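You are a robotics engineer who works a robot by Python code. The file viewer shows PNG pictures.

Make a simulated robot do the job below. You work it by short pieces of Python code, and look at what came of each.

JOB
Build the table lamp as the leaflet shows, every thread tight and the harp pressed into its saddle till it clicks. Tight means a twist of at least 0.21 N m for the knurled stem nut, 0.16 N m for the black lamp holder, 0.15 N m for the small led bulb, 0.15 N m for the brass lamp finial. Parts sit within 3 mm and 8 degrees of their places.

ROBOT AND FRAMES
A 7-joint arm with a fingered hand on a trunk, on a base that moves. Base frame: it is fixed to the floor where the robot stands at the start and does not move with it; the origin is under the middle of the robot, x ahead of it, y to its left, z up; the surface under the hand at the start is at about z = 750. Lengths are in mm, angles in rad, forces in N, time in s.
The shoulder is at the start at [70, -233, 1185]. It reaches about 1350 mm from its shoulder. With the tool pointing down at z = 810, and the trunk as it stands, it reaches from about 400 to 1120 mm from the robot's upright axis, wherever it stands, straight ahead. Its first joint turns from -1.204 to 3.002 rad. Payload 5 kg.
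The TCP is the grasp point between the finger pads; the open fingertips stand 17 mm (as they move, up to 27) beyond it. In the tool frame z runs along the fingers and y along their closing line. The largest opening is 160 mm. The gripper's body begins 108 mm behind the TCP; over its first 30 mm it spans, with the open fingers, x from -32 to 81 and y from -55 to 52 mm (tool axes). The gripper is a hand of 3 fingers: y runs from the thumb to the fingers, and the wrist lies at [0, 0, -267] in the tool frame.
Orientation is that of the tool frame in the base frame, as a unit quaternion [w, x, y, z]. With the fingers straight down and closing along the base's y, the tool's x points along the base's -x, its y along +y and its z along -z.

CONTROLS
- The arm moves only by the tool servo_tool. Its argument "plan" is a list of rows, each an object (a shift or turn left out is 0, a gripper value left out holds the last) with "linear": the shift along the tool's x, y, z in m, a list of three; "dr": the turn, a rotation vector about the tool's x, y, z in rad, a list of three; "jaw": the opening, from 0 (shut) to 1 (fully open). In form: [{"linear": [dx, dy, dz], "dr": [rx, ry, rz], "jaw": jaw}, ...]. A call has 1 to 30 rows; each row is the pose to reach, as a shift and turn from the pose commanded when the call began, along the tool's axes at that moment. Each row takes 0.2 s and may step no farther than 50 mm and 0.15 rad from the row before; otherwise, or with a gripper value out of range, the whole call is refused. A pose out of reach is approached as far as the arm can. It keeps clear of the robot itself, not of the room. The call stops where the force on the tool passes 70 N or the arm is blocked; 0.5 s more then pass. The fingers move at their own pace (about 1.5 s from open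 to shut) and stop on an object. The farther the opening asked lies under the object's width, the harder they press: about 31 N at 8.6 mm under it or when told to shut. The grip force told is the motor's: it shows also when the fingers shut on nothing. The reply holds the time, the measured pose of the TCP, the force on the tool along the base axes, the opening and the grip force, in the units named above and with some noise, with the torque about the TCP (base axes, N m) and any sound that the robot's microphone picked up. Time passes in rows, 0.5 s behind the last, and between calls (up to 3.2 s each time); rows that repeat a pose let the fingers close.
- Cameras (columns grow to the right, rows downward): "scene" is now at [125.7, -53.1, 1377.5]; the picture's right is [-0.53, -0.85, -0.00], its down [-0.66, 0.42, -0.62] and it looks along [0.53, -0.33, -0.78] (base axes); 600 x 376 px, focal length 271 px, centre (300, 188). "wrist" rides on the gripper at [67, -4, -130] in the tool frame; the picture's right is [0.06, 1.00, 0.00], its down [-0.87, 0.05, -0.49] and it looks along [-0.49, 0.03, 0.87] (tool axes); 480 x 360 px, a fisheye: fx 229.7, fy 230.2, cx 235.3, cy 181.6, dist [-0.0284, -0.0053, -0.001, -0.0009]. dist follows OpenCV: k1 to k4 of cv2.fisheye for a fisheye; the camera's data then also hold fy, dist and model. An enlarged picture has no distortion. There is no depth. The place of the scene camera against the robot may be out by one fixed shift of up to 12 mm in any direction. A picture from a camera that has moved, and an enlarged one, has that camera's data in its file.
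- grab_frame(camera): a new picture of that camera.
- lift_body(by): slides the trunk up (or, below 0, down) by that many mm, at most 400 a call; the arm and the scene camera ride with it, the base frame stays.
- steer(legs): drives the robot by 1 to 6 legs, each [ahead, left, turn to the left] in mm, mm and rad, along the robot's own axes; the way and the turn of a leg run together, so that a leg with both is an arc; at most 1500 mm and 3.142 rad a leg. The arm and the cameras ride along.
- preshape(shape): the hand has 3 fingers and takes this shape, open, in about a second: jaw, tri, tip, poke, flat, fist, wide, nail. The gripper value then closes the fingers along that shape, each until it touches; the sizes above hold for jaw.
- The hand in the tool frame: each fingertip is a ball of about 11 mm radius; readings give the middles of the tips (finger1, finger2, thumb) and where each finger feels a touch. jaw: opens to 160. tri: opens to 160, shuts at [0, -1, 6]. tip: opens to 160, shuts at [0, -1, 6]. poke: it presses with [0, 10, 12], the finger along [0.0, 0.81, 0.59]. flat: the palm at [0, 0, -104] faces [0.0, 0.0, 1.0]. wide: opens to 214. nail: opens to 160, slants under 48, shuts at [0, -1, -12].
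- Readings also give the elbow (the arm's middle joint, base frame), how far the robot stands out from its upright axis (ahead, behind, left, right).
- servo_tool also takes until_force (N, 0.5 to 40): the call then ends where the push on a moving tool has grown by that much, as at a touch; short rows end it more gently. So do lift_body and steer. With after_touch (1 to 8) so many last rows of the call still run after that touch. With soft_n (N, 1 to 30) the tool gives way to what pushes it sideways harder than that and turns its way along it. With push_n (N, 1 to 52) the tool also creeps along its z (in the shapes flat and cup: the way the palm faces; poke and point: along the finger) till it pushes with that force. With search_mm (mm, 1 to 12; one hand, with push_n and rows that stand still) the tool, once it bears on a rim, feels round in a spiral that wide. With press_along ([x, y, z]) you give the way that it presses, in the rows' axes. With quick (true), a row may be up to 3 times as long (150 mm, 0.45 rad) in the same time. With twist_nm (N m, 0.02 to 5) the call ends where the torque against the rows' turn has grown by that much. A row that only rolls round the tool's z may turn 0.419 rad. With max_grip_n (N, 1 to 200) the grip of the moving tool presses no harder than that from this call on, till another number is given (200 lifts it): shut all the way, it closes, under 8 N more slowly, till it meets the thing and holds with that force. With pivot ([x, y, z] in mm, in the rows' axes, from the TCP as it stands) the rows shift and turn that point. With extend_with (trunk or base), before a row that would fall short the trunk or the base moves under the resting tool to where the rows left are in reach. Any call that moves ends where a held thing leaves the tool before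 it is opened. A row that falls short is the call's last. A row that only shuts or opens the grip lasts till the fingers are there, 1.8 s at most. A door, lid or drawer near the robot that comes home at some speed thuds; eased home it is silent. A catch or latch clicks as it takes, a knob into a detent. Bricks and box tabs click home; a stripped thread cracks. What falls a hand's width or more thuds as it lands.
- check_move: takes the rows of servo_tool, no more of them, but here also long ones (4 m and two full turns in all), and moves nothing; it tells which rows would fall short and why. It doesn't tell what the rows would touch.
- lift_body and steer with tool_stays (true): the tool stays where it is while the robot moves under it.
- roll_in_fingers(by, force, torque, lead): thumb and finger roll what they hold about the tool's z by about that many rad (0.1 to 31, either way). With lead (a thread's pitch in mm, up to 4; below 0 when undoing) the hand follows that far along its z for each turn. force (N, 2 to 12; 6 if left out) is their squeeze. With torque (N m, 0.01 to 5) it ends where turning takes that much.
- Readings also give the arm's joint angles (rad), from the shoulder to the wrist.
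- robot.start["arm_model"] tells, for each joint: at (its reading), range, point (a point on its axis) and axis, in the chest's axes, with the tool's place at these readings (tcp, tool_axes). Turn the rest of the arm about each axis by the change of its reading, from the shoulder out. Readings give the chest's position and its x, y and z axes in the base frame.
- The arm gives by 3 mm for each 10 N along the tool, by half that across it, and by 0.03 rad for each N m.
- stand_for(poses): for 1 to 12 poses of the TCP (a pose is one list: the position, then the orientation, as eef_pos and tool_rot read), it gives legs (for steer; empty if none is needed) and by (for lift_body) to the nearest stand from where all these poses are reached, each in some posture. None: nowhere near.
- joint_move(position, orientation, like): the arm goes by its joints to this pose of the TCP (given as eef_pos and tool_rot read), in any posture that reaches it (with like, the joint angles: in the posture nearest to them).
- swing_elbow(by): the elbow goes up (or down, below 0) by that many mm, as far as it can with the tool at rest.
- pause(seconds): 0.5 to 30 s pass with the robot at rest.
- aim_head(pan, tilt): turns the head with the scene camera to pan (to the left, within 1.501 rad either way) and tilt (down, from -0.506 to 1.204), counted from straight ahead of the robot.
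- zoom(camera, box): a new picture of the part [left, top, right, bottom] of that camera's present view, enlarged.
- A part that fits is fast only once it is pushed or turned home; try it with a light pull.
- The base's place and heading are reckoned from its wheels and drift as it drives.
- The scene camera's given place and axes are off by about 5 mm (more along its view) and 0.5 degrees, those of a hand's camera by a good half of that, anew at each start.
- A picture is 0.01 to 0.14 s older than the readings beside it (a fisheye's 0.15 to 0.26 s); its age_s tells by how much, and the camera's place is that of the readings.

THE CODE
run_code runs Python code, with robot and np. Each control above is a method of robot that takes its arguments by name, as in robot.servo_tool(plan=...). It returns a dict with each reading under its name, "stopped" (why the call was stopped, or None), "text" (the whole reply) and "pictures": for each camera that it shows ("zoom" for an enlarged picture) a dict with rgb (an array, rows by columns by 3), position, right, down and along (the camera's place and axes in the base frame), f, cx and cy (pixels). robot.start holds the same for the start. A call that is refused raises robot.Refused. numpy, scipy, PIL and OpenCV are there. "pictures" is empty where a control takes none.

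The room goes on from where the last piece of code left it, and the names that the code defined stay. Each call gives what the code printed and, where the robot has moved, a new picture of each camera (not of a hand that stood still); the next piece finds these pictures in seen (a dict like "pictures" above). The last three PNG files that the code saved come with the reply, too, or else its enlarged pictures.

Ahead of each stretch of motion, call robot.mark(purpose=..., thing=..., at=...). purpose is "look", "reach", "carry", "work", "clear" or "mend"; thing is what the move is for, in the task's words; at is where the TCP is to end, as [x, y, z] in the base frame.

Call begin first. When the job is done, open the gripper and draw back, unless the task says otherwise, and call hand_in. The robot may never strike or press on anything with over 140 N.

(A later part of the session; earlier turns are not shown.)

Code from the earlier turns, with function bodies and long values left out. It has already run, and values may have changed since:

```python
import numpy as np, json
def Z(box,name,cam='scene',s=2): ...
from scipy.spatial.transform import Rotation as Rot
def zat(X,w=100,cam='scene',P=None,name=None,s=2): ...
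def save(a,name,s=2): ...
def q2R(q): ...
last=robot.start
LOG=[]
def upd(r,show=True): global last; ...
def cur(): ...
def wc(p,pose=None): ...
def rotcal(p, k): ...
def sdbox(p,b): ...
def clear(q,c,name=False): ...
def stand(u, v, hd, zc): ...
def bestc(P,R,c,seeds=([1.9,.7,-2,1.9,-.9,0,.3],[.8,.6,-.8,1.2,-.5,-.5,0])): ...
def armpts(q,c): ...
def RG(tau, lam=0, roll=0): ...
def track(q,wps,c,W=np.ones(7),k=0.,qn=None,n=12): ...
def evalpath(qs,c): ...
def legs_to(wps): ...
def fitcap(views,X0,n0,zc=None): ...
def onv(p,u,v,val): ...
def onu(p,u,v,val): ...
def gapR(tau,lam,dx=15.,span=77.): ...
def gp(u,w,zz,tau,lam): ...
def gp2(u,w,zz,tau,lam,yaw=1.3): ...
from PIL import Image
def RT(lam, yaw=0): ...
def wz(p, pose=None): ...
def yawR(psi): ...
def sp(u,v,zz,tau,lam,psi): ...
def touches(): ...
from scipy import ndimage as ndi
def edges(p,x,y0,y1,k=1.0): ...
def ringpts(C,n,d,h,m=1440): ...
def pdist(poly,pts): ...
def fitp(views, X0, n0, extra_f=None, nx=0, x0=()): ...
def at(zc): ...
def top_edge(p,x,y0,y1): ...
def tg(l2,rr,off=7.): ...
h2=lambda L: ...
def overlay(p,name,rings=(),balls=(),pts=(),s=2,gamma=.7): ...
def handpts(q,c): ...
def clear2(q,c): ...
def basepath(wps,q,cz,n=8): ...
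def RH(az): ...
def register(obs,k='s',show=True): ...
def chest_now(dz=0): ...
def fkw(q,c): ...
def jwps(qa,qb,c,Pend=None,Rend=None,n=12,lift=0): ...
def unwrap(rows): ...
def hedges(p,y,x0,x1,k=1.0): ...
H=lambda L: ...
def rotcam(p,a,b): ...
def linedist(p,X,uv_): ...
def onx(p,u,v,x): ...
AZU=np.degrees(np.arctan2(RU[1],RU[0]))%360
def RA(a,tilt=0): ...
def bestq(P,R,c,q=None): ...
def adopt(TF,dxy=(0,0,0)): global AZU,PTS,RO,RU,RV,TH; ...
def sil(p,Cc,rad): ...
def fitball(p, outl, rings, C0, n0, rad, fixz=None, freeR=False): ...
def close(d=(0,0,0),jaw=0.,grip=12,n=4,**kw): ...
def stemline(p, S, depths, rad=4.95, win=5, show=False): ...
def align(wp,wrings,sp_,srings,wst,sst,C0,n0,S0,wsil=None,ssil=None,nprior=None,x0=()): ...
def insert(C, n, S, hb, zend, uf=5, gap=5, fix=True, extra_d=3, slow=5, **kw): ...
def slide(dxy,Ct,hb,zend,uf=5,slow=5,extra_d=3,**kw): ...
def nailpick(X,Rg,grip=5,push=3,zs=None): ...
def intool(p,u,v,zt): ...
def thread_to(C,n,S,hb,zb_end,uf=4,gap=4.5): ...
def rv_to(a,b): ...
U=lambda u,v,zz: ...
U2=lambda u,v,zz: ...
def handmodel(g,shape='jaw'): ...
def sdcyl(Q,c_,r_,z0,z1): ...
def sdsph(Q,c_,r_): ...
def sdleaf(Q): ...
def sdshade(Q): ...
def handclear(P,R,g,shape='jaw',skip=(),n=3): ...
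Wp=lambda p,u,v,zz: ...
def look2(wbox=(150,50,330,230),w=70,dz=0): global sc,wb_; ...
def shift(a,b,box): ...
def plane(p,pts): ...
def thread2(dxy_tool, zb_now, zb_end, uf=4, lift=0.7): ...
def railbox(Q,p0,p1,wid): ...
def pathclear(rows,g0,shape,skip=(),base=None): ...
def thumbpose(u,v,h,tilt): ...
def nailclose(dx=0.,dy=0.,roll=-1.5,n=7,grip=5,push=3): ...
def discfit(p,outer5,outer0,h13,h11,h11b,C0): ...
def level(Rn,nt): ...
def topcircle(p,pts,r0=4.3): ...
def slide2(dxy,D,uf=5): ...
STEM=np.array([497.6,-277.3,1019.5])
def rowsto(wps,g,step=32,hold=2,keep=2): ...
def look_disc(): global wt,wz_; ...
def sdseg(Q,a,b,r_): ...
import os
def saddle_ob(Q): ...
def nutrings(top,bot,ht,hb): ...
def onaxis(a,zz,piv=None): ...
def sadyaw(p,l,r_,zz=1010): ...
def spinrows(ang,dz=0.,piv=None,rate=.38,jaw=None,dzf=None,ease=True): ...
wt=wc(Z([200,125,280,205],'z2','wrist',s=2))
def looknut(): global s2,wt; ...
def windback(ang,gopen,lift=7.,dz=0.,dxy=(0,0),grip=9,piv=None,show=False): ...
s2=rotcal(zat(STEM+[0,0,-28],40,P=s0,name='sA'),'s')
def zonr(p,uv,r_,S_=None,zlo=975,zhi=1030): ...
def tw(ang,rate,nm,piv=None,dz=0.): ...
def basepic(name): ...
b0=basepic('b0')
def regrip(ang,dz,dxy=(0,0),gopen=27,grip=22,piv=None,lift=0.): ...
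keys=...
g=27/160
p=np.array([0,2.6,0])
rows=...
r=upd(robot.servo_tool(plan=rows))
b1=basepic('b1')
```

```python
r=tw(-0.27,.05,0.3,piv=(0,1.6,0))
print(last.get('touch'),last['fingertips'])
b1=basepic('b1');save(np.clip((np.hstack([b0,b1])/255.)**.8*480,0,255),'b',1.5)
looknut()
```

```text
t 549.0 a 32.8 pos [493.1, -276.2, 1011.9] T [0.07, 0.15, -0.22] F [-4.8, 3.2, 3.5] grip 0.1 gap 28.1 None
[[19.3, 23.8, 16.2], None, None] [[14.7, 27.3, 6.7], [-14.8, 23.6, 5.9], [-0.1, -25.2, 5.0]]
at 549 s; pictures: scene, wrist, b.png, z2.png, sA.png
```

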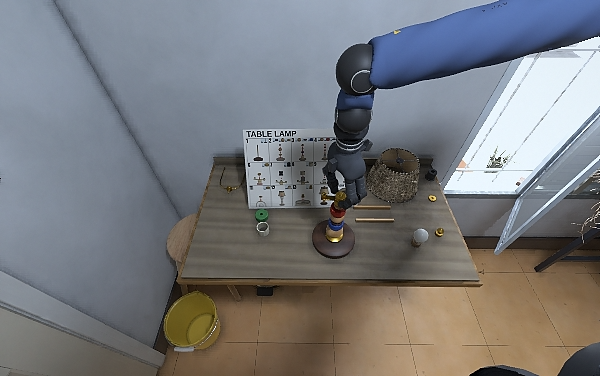

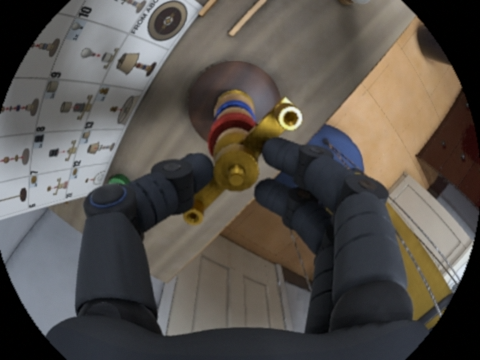

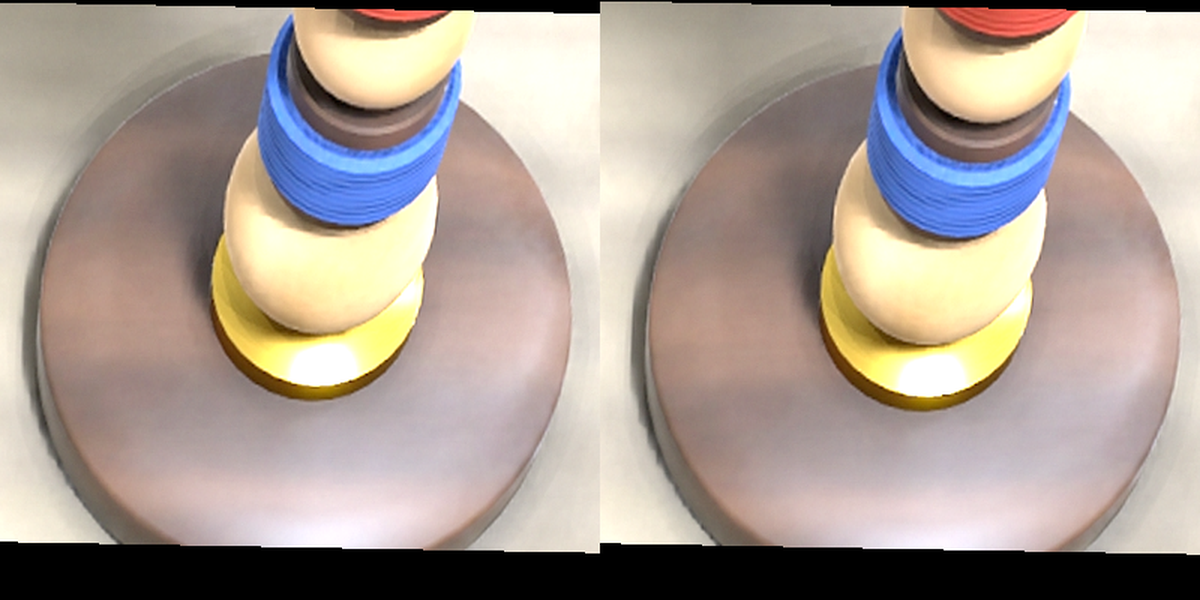

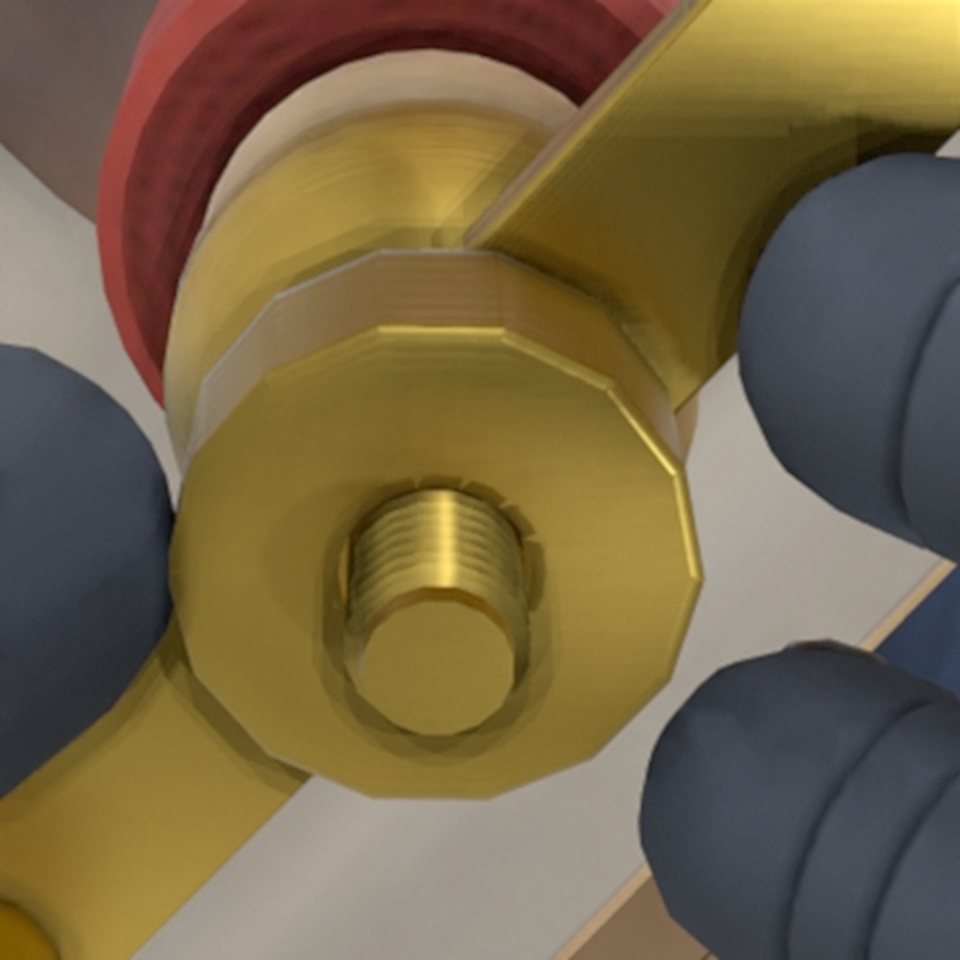

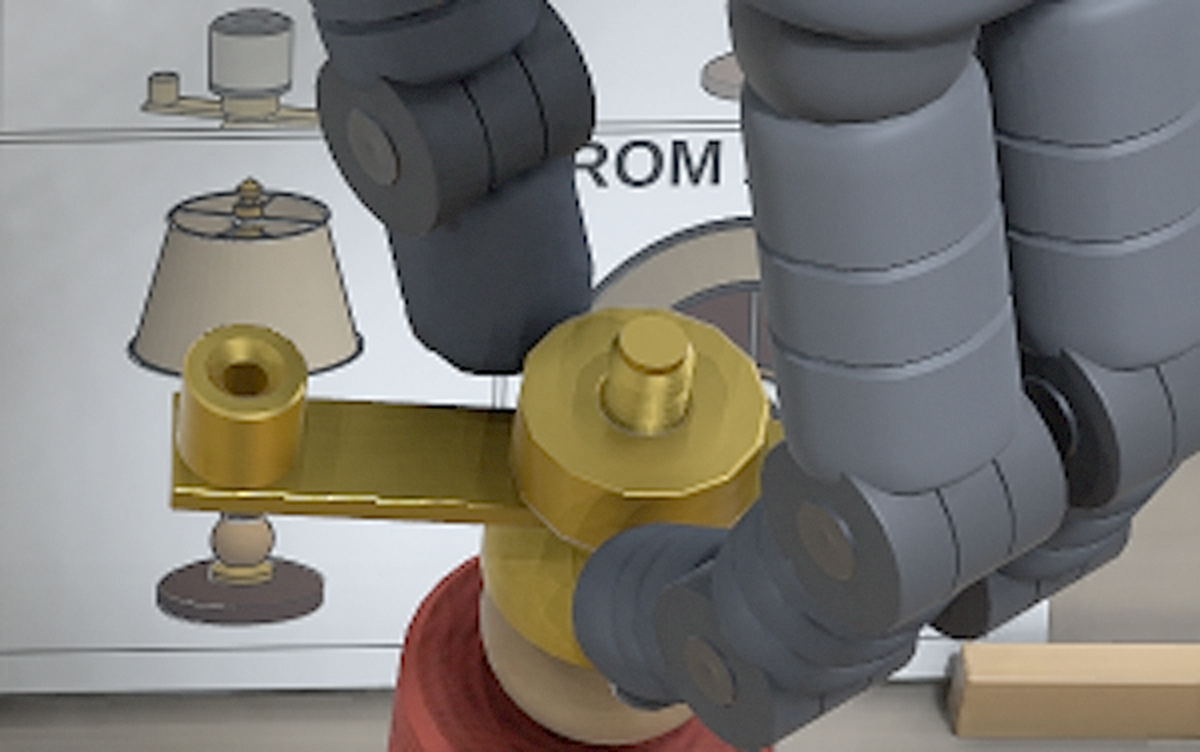

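```python
P,R=cur();st=intool(wt,438,667,1011.4-1019.5);print(st)
robot.mark(purpose='work',thing='knurled stem nut',at=[493.,-279.,1011.])
p=np.array([st[0]+.2,st[1],0]);tgt=np.array([0,2.4,0]);ang=0.42;g=27/160
rows=[]
for k in(.25,.55,.85,1):
    pp=p+(tgt-p)*k;l=p-Rot.from_euler('z',ang*k).apply(pp);rows.append(dict(linear=[float(v)/1000 for v in l],dr=[0,0,ang*k],jaw=g))
rows+=[dict(rows[-1],jaw=0.)]*3
r=upd(robot.servo_tool(plan=rows,max_grip_n=31))
looknut();save(wt['rgb'],'w0',1);wA=wt
r=tw(0.2,.04,0.36,piv=(0,2.6,0),dz=2.5)
b1=basepic('b1');save(np.clip((np.hstack([b0,b1])/255.)**.8*480,0,255),'b',1.5)
looknut();save(np.clip((np.hstack([wA['rgb'],wt['rgb']])/255.)**.75*265,0,255),'z2',1.6)
```

```text
[ 1.2   0.48 -8.1 ]
t 551.5 stop None pos [496.0, -279.0, 1009.8] az 235.7 tilt -0.5 roll -0.1 F [-0.8, 0.7, 1.5] T [0.01, 0.21, -0.15] gap 19.1 grip 31.0
     {'mean force': [-0.62, -0.12, 0.91], 'fingertips': [[15.2, 20.0, 3.7], [-15.3, 18.4, 5.3], [-0.2, -19.5, 4.1]], 'touch': [[13.2, 14.6, 8.7], [-8.8, 13.3, 4.5], [-1.2, -9.9, 3.8]], 'joint angles': [1.843, 0.784, -2.046, 2.166, -1.244, -0.005, -0.213], 'elbow': [181.1, -514.8, 1516.5], "joints allow a turn about the tool's z of": [3.142, -2.793]}
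t 552.8 a -1.8 pos [496.3, -279.7, 1009.1] T [0.08, 0.06, 0.12] F [-1.0, 0.4, 3.1] grip 30.8 gap 18.8 None
at 553 s; pictures: scene, wrist, b.png, sA.png, z2.png
```

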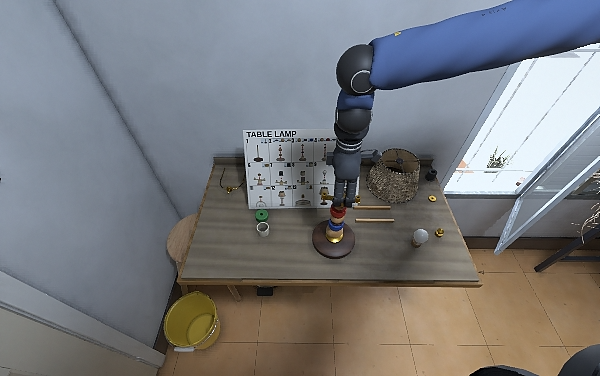

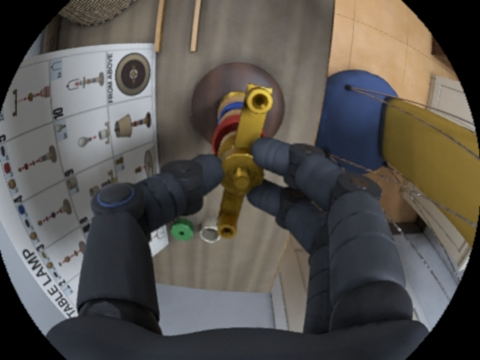

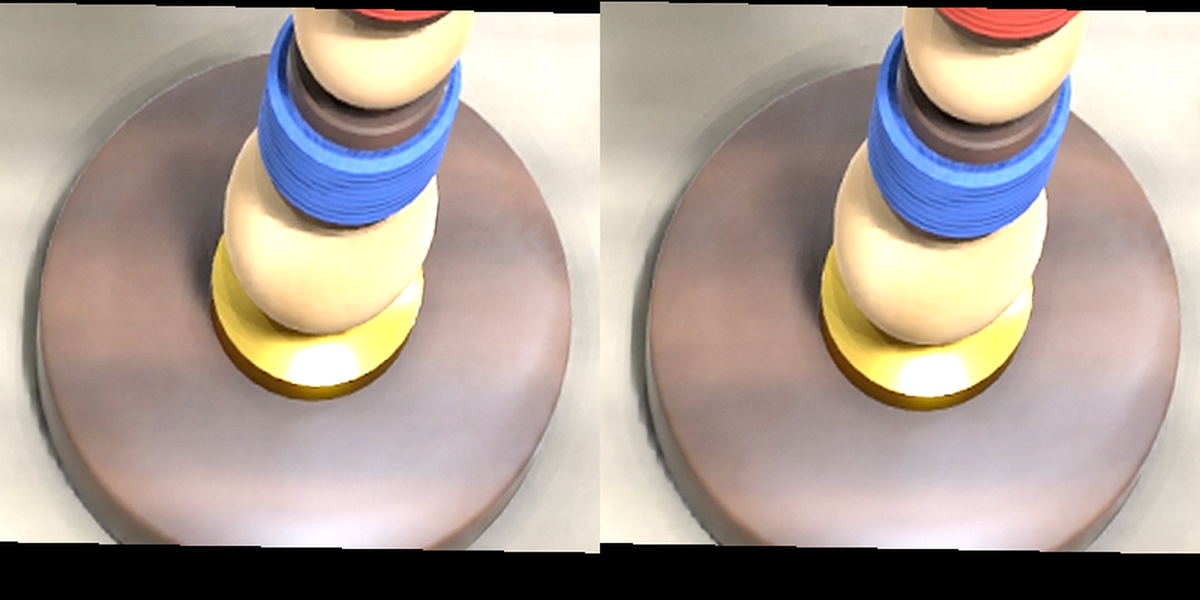

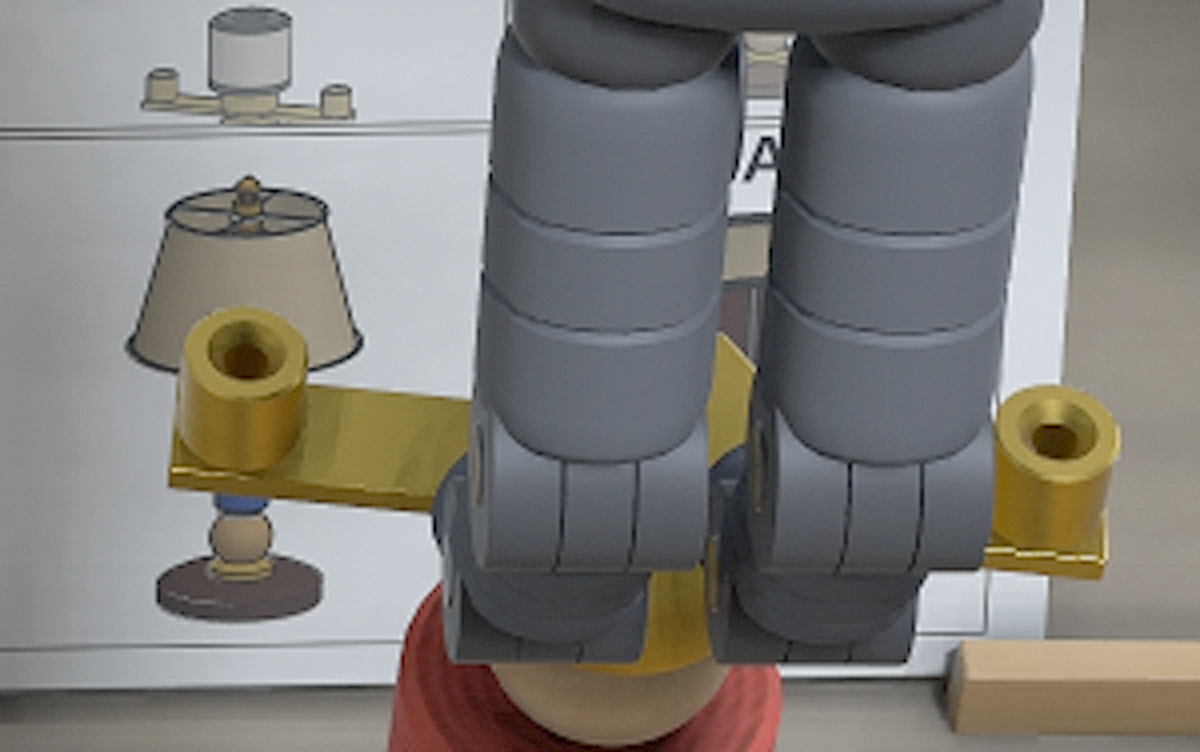

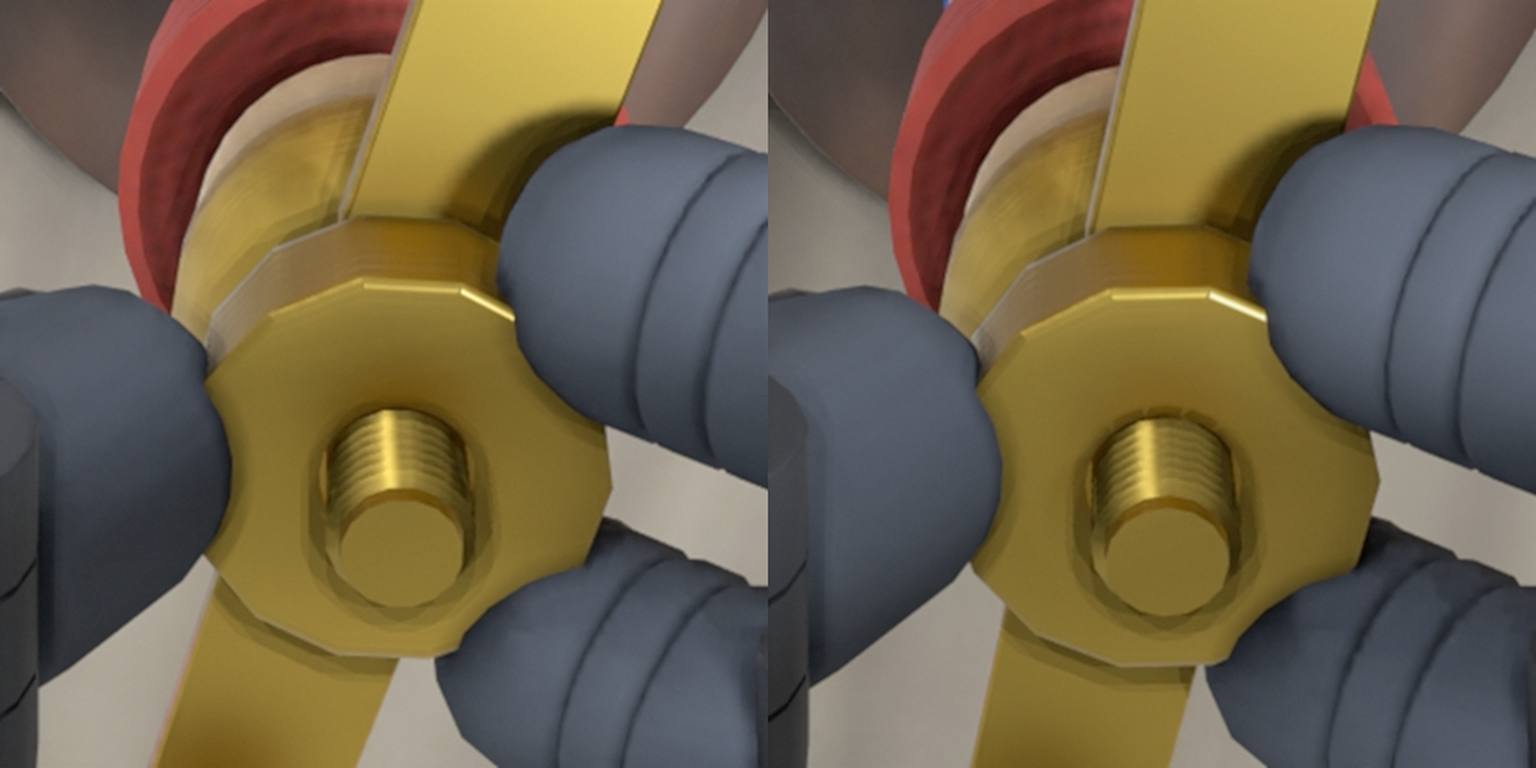

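```python
def baserot(bi,bref=None):
    bref=b0 if bref is None else bref
    f=lambda im:ndi.gaussian_filter((im[...,0]-im[...,2])/(im.sum(2)+1),1.5)
    A,B=f(bref),f(bi);n=400;yy,xx=np.mgrid[:n,:n]
    def cen(im):
        m=(im[...,0]>im[...,2]*1.6)&(im[...,1]>im[...,2]*1.5)&(im[...,0]<im[...,1]*1.45)&(yy>215)&(yy<290)&(abs(xx-210)<90);return np.array([xx[m].mean(),yy[m].mean()])
    c0=np.array([203.,212.]);d=cen(bi)-cen(bref)
    rr=np.hypot(xx-c0[0],yy-c0[1]);m=(rr>95)&(rr<160)&(yy<345)&~((yy<170)&(xx>140)&(xx<325))
    X=np.stack([xx[m],yy[m]],1)-c0;a=A[m];best=[]
    for th in np.arange(-25,25.1,.25):
        c,s=np.cos(np.radians(-th)),np.sin(np.radians(-th));Y=X@np.array([[c,s],[-s,c]])+c0+d
        b=ndi.map_coordinates(B,[Y[:,1],Y[:,0]],order=1);best.append((np.corrcoef(a,b)[0,1],th))
    return max(best),(d*.42).round(1)
print('base',baserot(b1),sadyaw(s2,(243,351),(1058,430)))
wA=wt
r=tw(0.2,.04,0.3,piv=(0,2.8,0),dz=1.2)
b1=basepic('b1');print('base',baserot(b1),last['touch'])
looknut();save(np.clip((np.hstack([wA['rgb'],wt['rgb']])/255.)**.75*265,0,255),'z2',1.6)
```

```text
base ((np.float64(0.9848620693010025), np.float64(3.25)), array([2.2, 1.5])) (np.float64(-8.3), array([ 495.1,  186.9, 1010. ]), np.float64(97.0))
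t 554.0 a -13.1 pos [495.8, -280.2, 1008.8] T [0.07, 0.09, 0.14] F [-2.9, 0.1, 6.4] grip 30.6 gap 19.1 None
base ((np.float64(0.9855045121864794), np.float64(3.25)), array([2.1, 1.5])) [[9.9, 13.5, 4.6], [-10.6, 13.7, 5.7], [-1.9, -10.1, 3.8]]
at 554 s; pictures: scene, wrist, sA.png, z2.png
```

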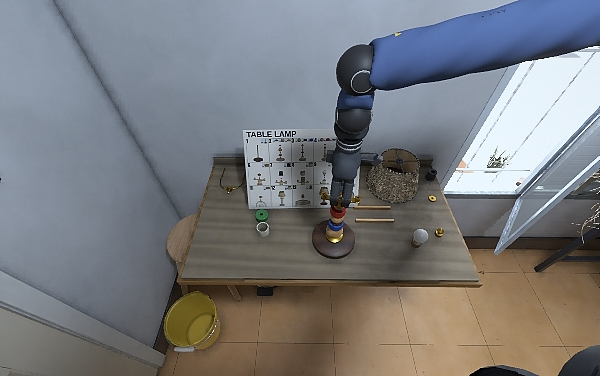

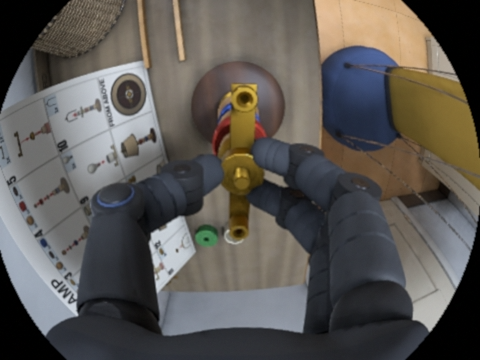

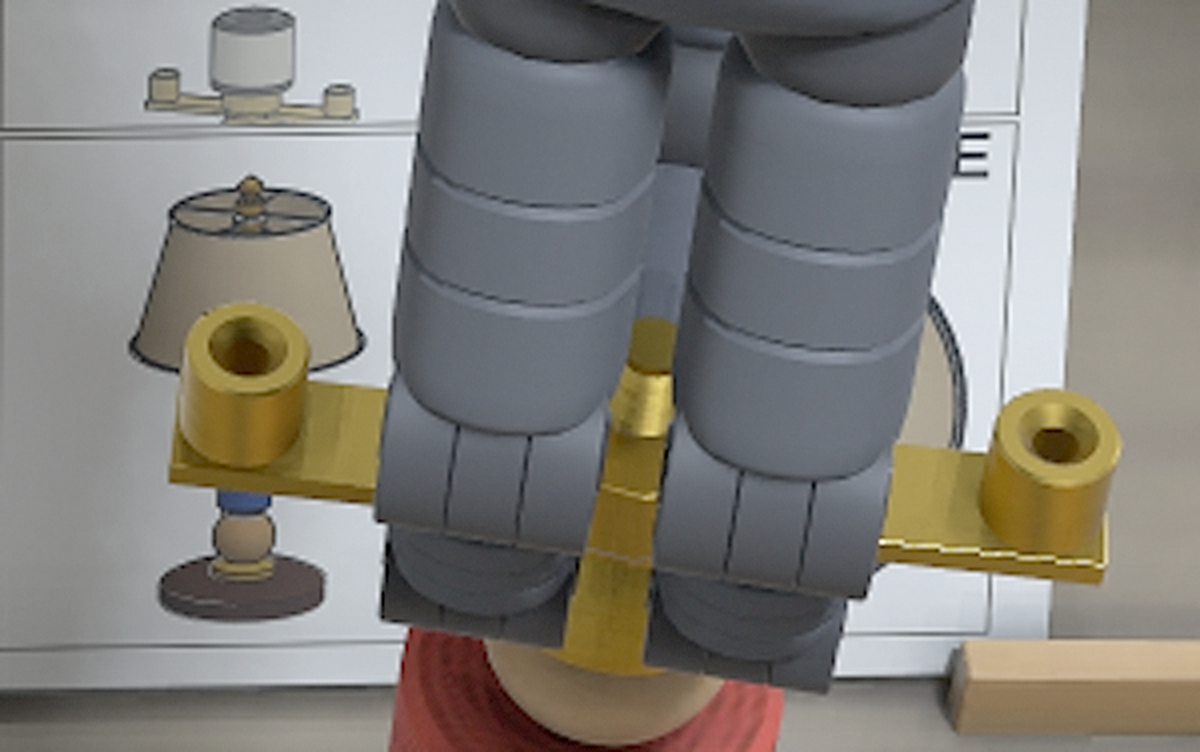

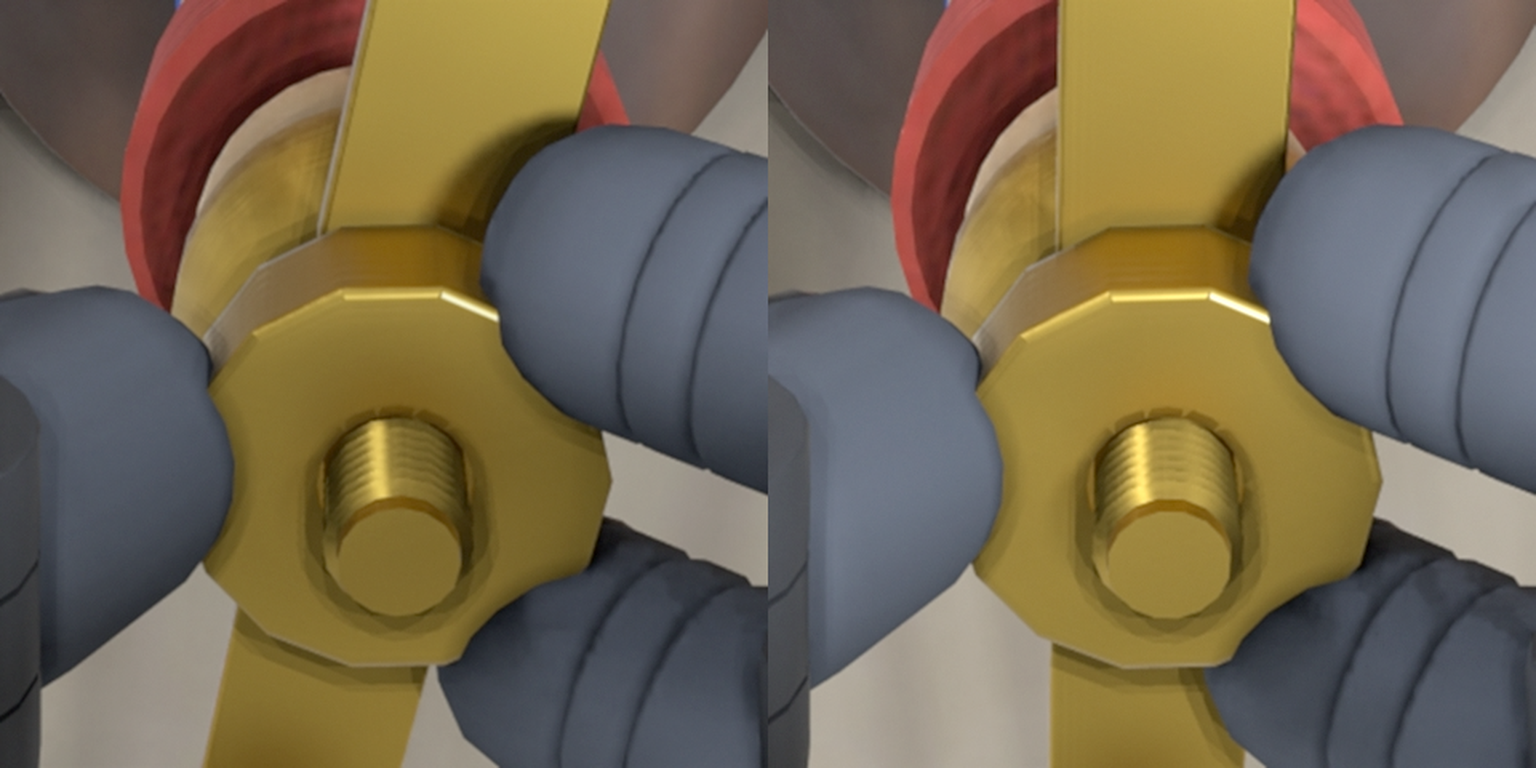

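```python
def wind(ang,dz,gopen=28,p0=(0,2.8,0),p1=(0,2.6,0),unload=1.5,lift=1.5,side=(0,0,0),grip=27):
    # let go, rise by -dz (+lift on the way), turn back by ang, grip
    g=gopen/160;p0=np.array(p0,float);p1=np.array(p1,float);side=np.array(side,float);top=min(dz,0)-lift
    rows=[dict(linear=[0,0,-unload/1000],dr=[0,0,-.03],jaw=g),dict(linear=[0,0,top/1000],dr=[0,0,-.05],jaw=g)]
    n=int(np.ceil((ang-.05)/.38+.8));w=np.ones(n);w[0]=.6;w[-1]=.5
    for k in np.cumsum(w)/w.sum():
        th=-.05-(ang-.05)*k;l=p0+side*k-Rot.from_euler('z',th).apply(p0+(p1-p0)*k)+[0,0,top]
        rows.append(dict(linear=[float(v)/1000 for v in l],dr=[0,0,float(th)],jaw=g))
    e=dict(rows[-1]);e['linear']=e['linear'][:2]+[dz/1000];rows+=[e]+[dict(e,jaw=0.)]*3
    return upd(robot.servo_tool(plan=rows,max_grip_n=grip))
P,R=cur()
wind(0.92,-7.2,side=R.T@np.array([-.4,0,0]),p0=(0,3.4,0))
looknut();wA=wt
```

```text
t 556.8 stop None pos [496.3, -278.7, 1014.8] az 265.2 tilt -0.7 roll -0.1 F [1.8, 1.2, 1.0] T [0.0, -0.01, -0.11] gap 18.6 grip 27.2
     {'mean force': [-0.16, 0.11, 2.72], 'fingertips': [[15.3, 18.8, 4.8], [-14.3, 20.4, 6.3], [0.3, -18.9, 3.8]], 'touch': [[10.5, 13.1, 5.7], [-8.7, 15.3, 5.9], [-0.9, -10.5, 5.9]], 'joint angles': [1.868, 0.78, -2.058, 2.175, -1.239, 0.005, -0.719], 'elbow': [177.6, -514.2, 1521.0], "joints allow a turn about the tool's z of": [3.665, -2.269]}
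at 557 s; pictures: scene, wrist, z2.png, sA.png
```

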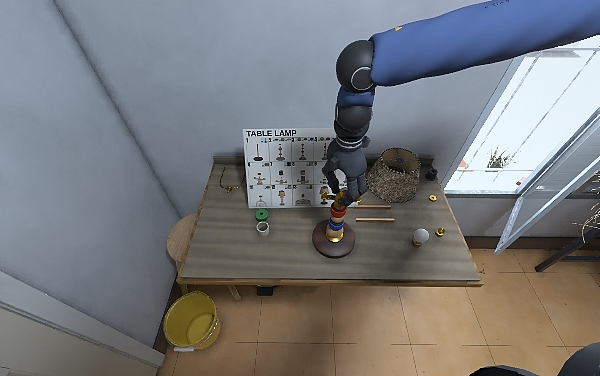

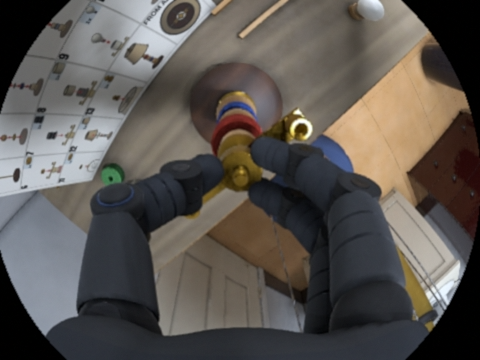

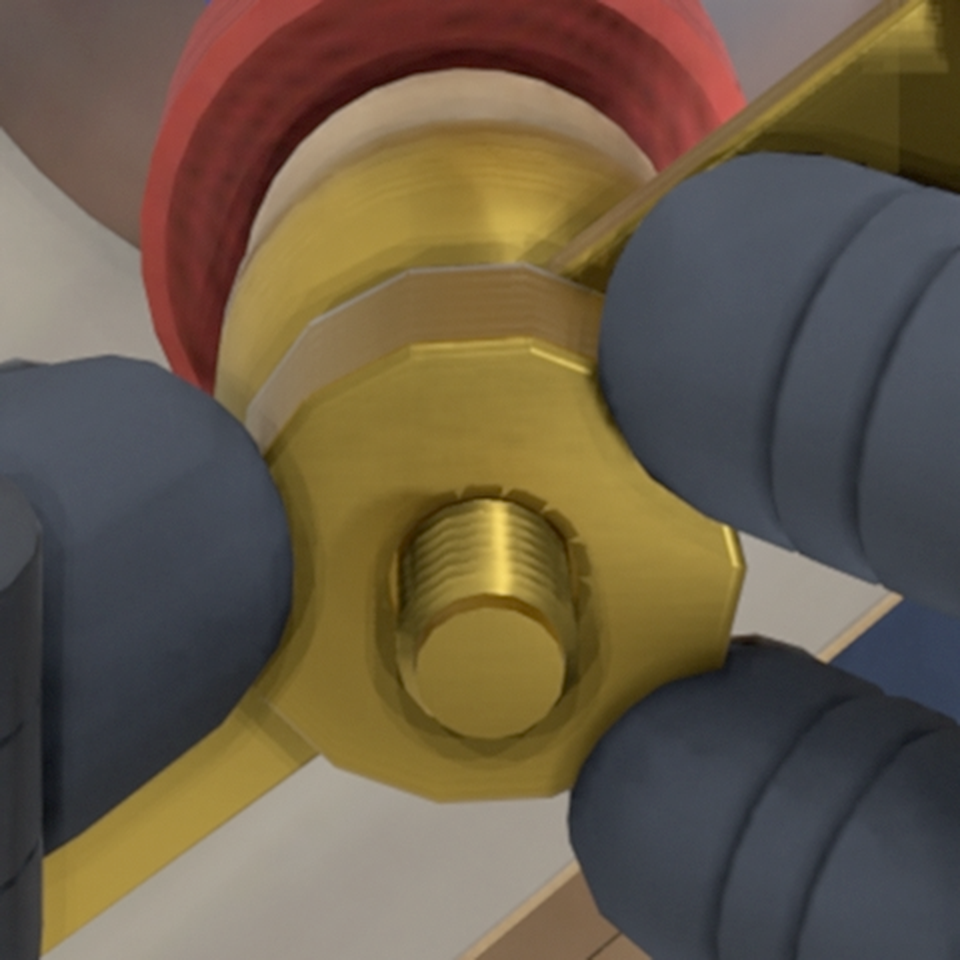

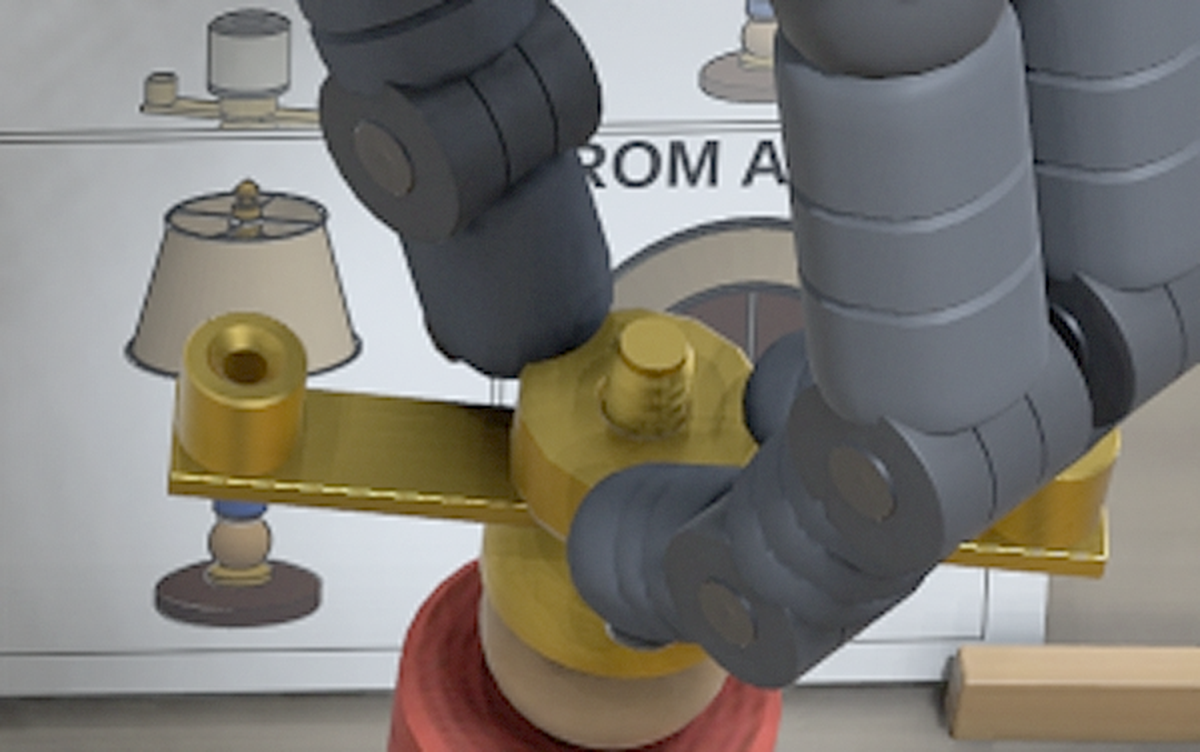

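```python
r=tw(0.8,.09,0.42,piv=(0,3.3,0),dz=0.3)
wB=wc(Z([200,125,280,205],'z2','wrist',s=2))
if not r['stopped'] and r['wrist_torque'][2]<0.33:
    r=tw(0.8,.09,max(.12,0.38-r['wrist_torque'][2]),piv=(0,3.5,0),dz=0.3)
b1=basepic('b1');print('base',baserot(b1),last['touch'])
looknut();save(np.clip((np.hstack([wA['rgb'],wB['rgb'],wt['rgb']])/255.)**.75*265,0,255),'z2',1.2)
```

```text
t 558.9 a -6.2 pos [495.3, -280.5, 1015.1] T [-0.05, -0.04, 0.27] F [-2.1, -2.6, 1.9] grip 27.2 gap 18.2 None
t 560.5 a -23.0 pos [492.8, -280.0, 1015.0] T [-0.02, -0.01, 0.24] F [-3.0, -1.1, 1.9] grip 26.6 gap 18.2 stopped in row 4: the torque grew by the amount asked; the commanded pose is now the measured one
base ((np.float64(0.9849525878957189), np.float64(2.75)), array([1.8, 1.8])) [[9.2, 12.3, 5.2], [-9.6, 14.8, 4.7], [0.2, -11.3, 5.2]]
at 560 s; pictures: scene, wrist, sA.png, z2.png
```

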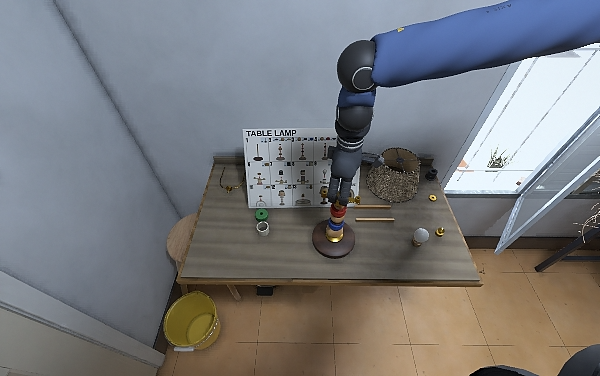

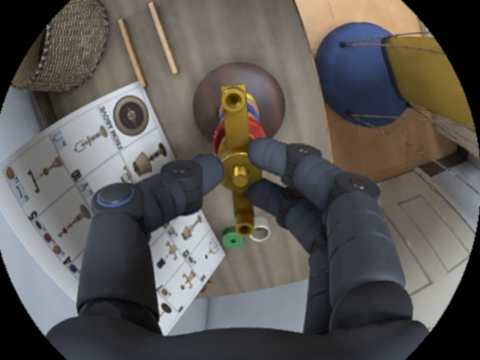

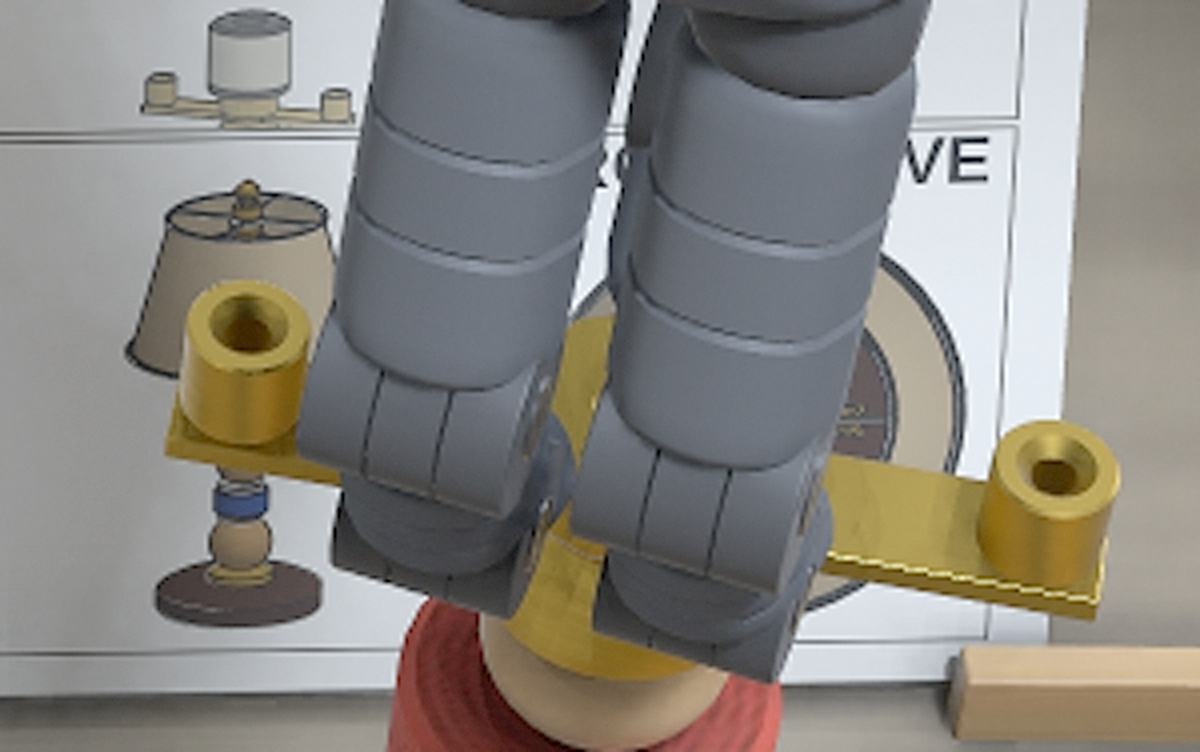

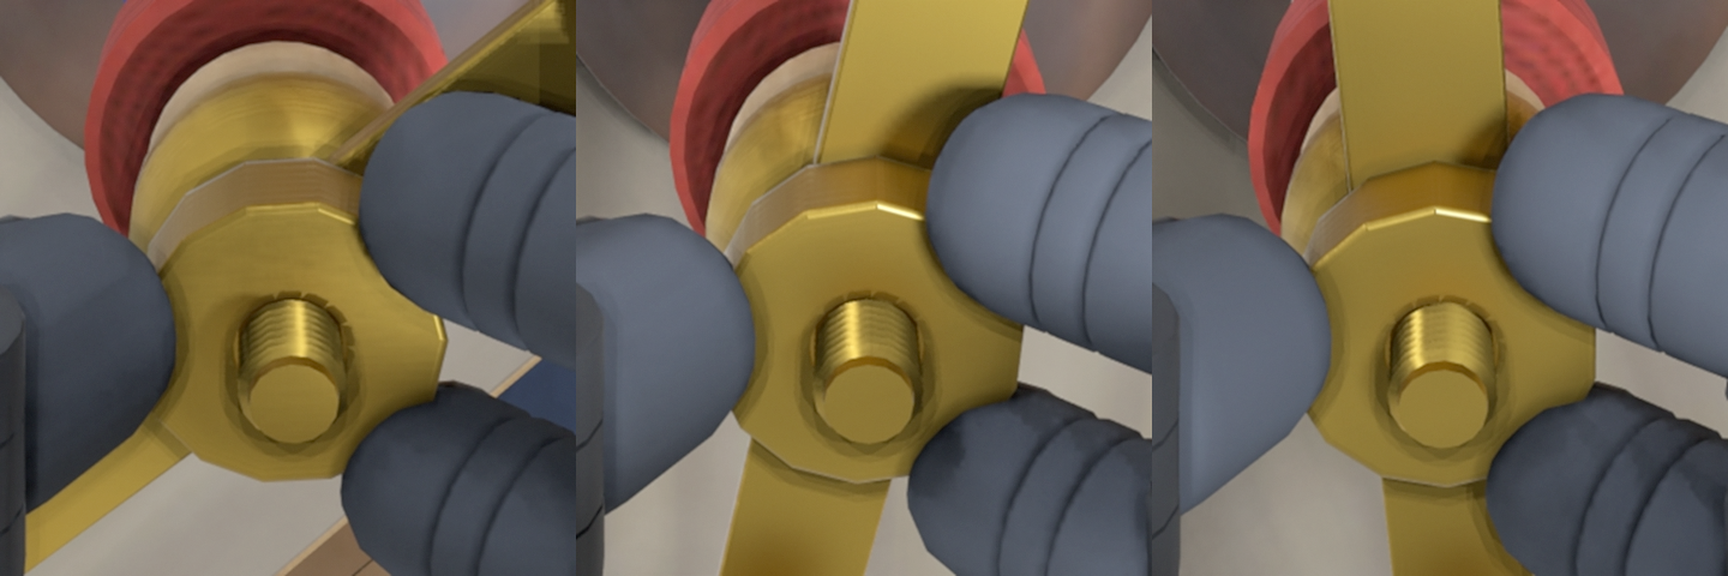

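```python
wA=wt
P,R=cur();d=R.T@np.array([-.5,-.2,0])
rows=spinrows(0.18,1.6,(0,3.4,0),rate=.03,ease=False)
for i,rw in enumerate(rows):rw['linear']=[float(v) for v in np.array(rw['linear'])+d*(i+1)/len(rows)/1000]
r=upd(robot.servo_tool(plan=rows,twist_nm=0.24))
b1=basepic('b1');print('base',baserot(b1))
looknut();save(np.clip((np.hstack([wA['rgb'],wt['rgb']])/255.)**.75*265,0,255),'z2',1.6)
```

```text
t 562.8 stop None pos [491.9, -281.1, 1015.0] az 193.2 tilt -0.5 roll -1.2 F [-1.9, 0.5, 3.5] T [-0.01, -0.01, 0.21] gap 18.6 grip 26.6
     {'fingertips': [[15.0, 16.9, 5.9], [-14.9, 20.7, 5.7], [0.3, -18.9, 3.8]], 'touch': [[8.5, 11.4, 5.2], [-11.9, 16.0, 7.6], [0.5, -9.8, 5.9]], 'joint angles': [1.824, 0.799, -1.998, 2.178, -1.292, -0.012, 0.532], 'elbow': [170.7, -518.3, 1504.8], "joints allow a turn about the tool's z of": [2.443, -3.491]}
base ((np.float64(0.9840020172187818), np.float64(2.5)), array([1.8, 1.8]))
at 563 s; pictures: scene, wrist, sA.png, z2.png
```

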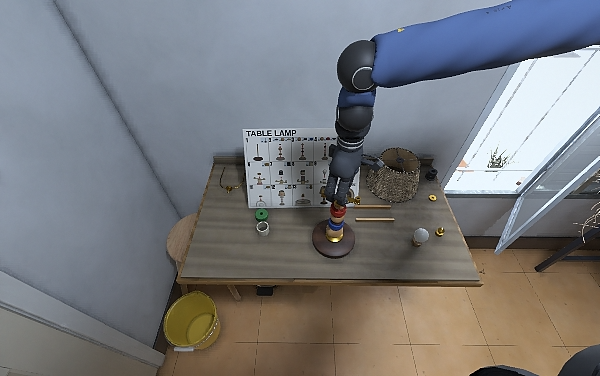

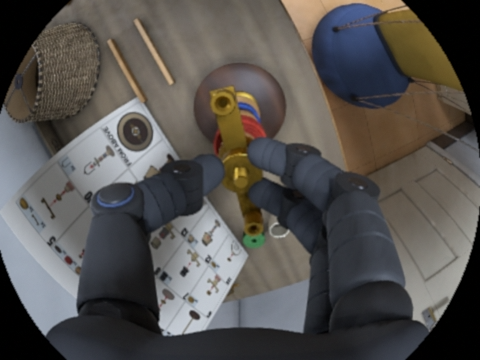

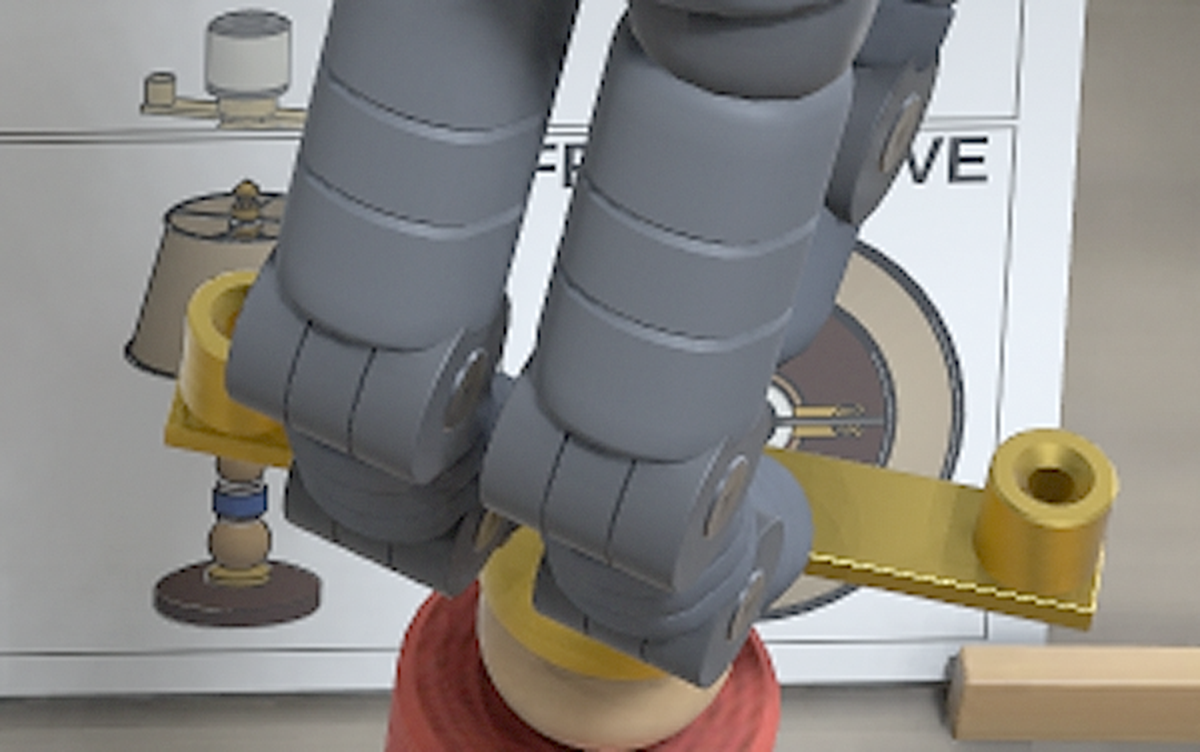

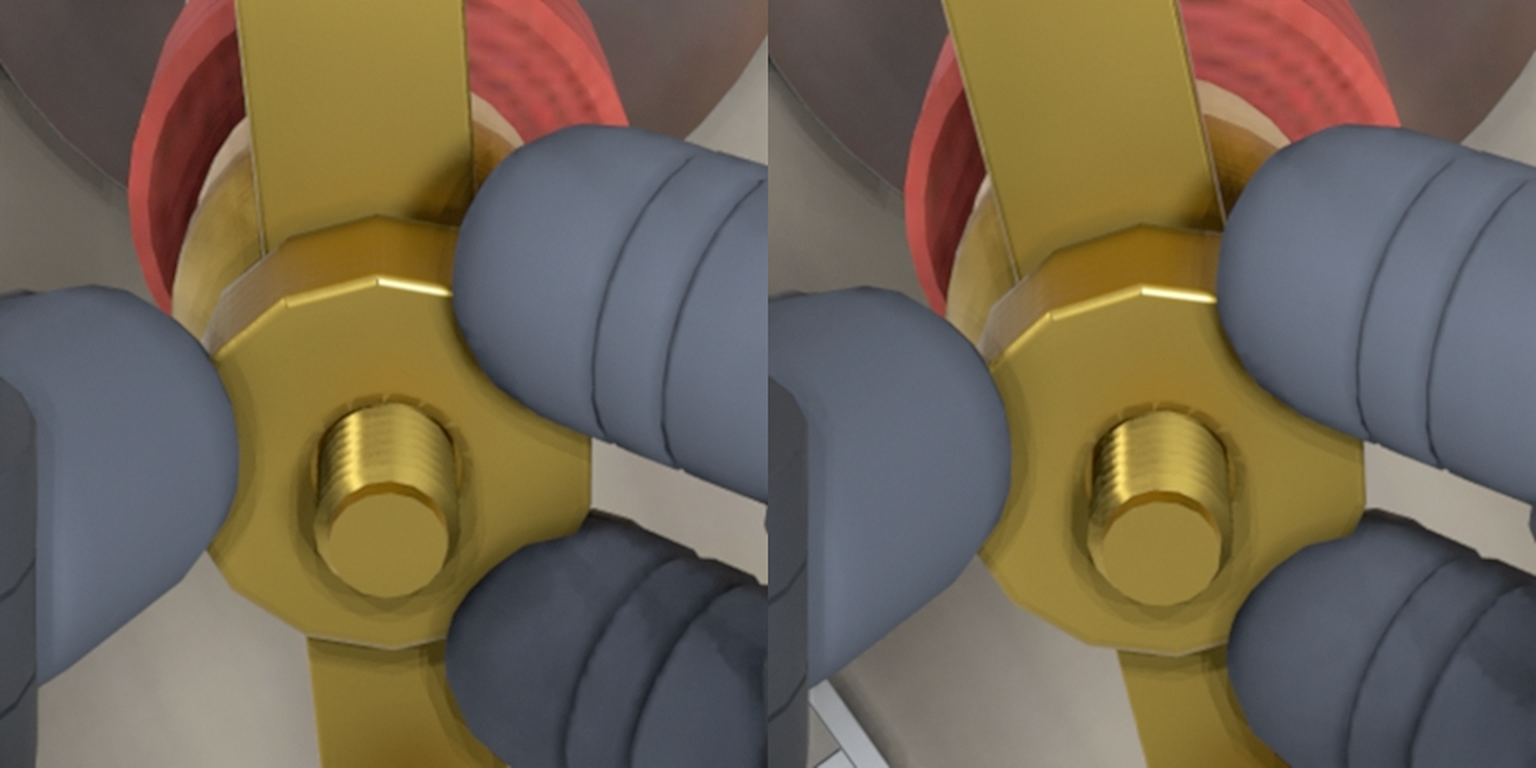

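```python
def crop(p,cx,cy,h=75,s=6):
    a=p['rgb'][int(cy)-h:int(cy)+h,int(cx)-h:int(cx)+h].astype(float);a=(a-np.percentile(a,2))/(np.percentile(a,99)-np.percentile(a,2))*255
    return np.array(Image.fromarray(np.clip(a,0,255).astype('uint8')).resize((2*h*s//2,2*h*s//2),Image.BICUBIC))
save(np.hstack([crop(wB,243,315),crop(wA,242,317),crop(wt,243,322)]),'c',1.25)
s0=rotcal(robot.grab_frame(camera='scene')['pictures']['scene'],'s')
p=rotcal(zat(STEM+[0,0,-130],110,P=s0),'s');save(np.clip((p['rgb']/255.)**.7*280,0,255),'a',2)
_=Z([262,158,286,184],'l1',s=2)
```

```text
at 563 s; pictures: c.png, a.png, l1.png
```

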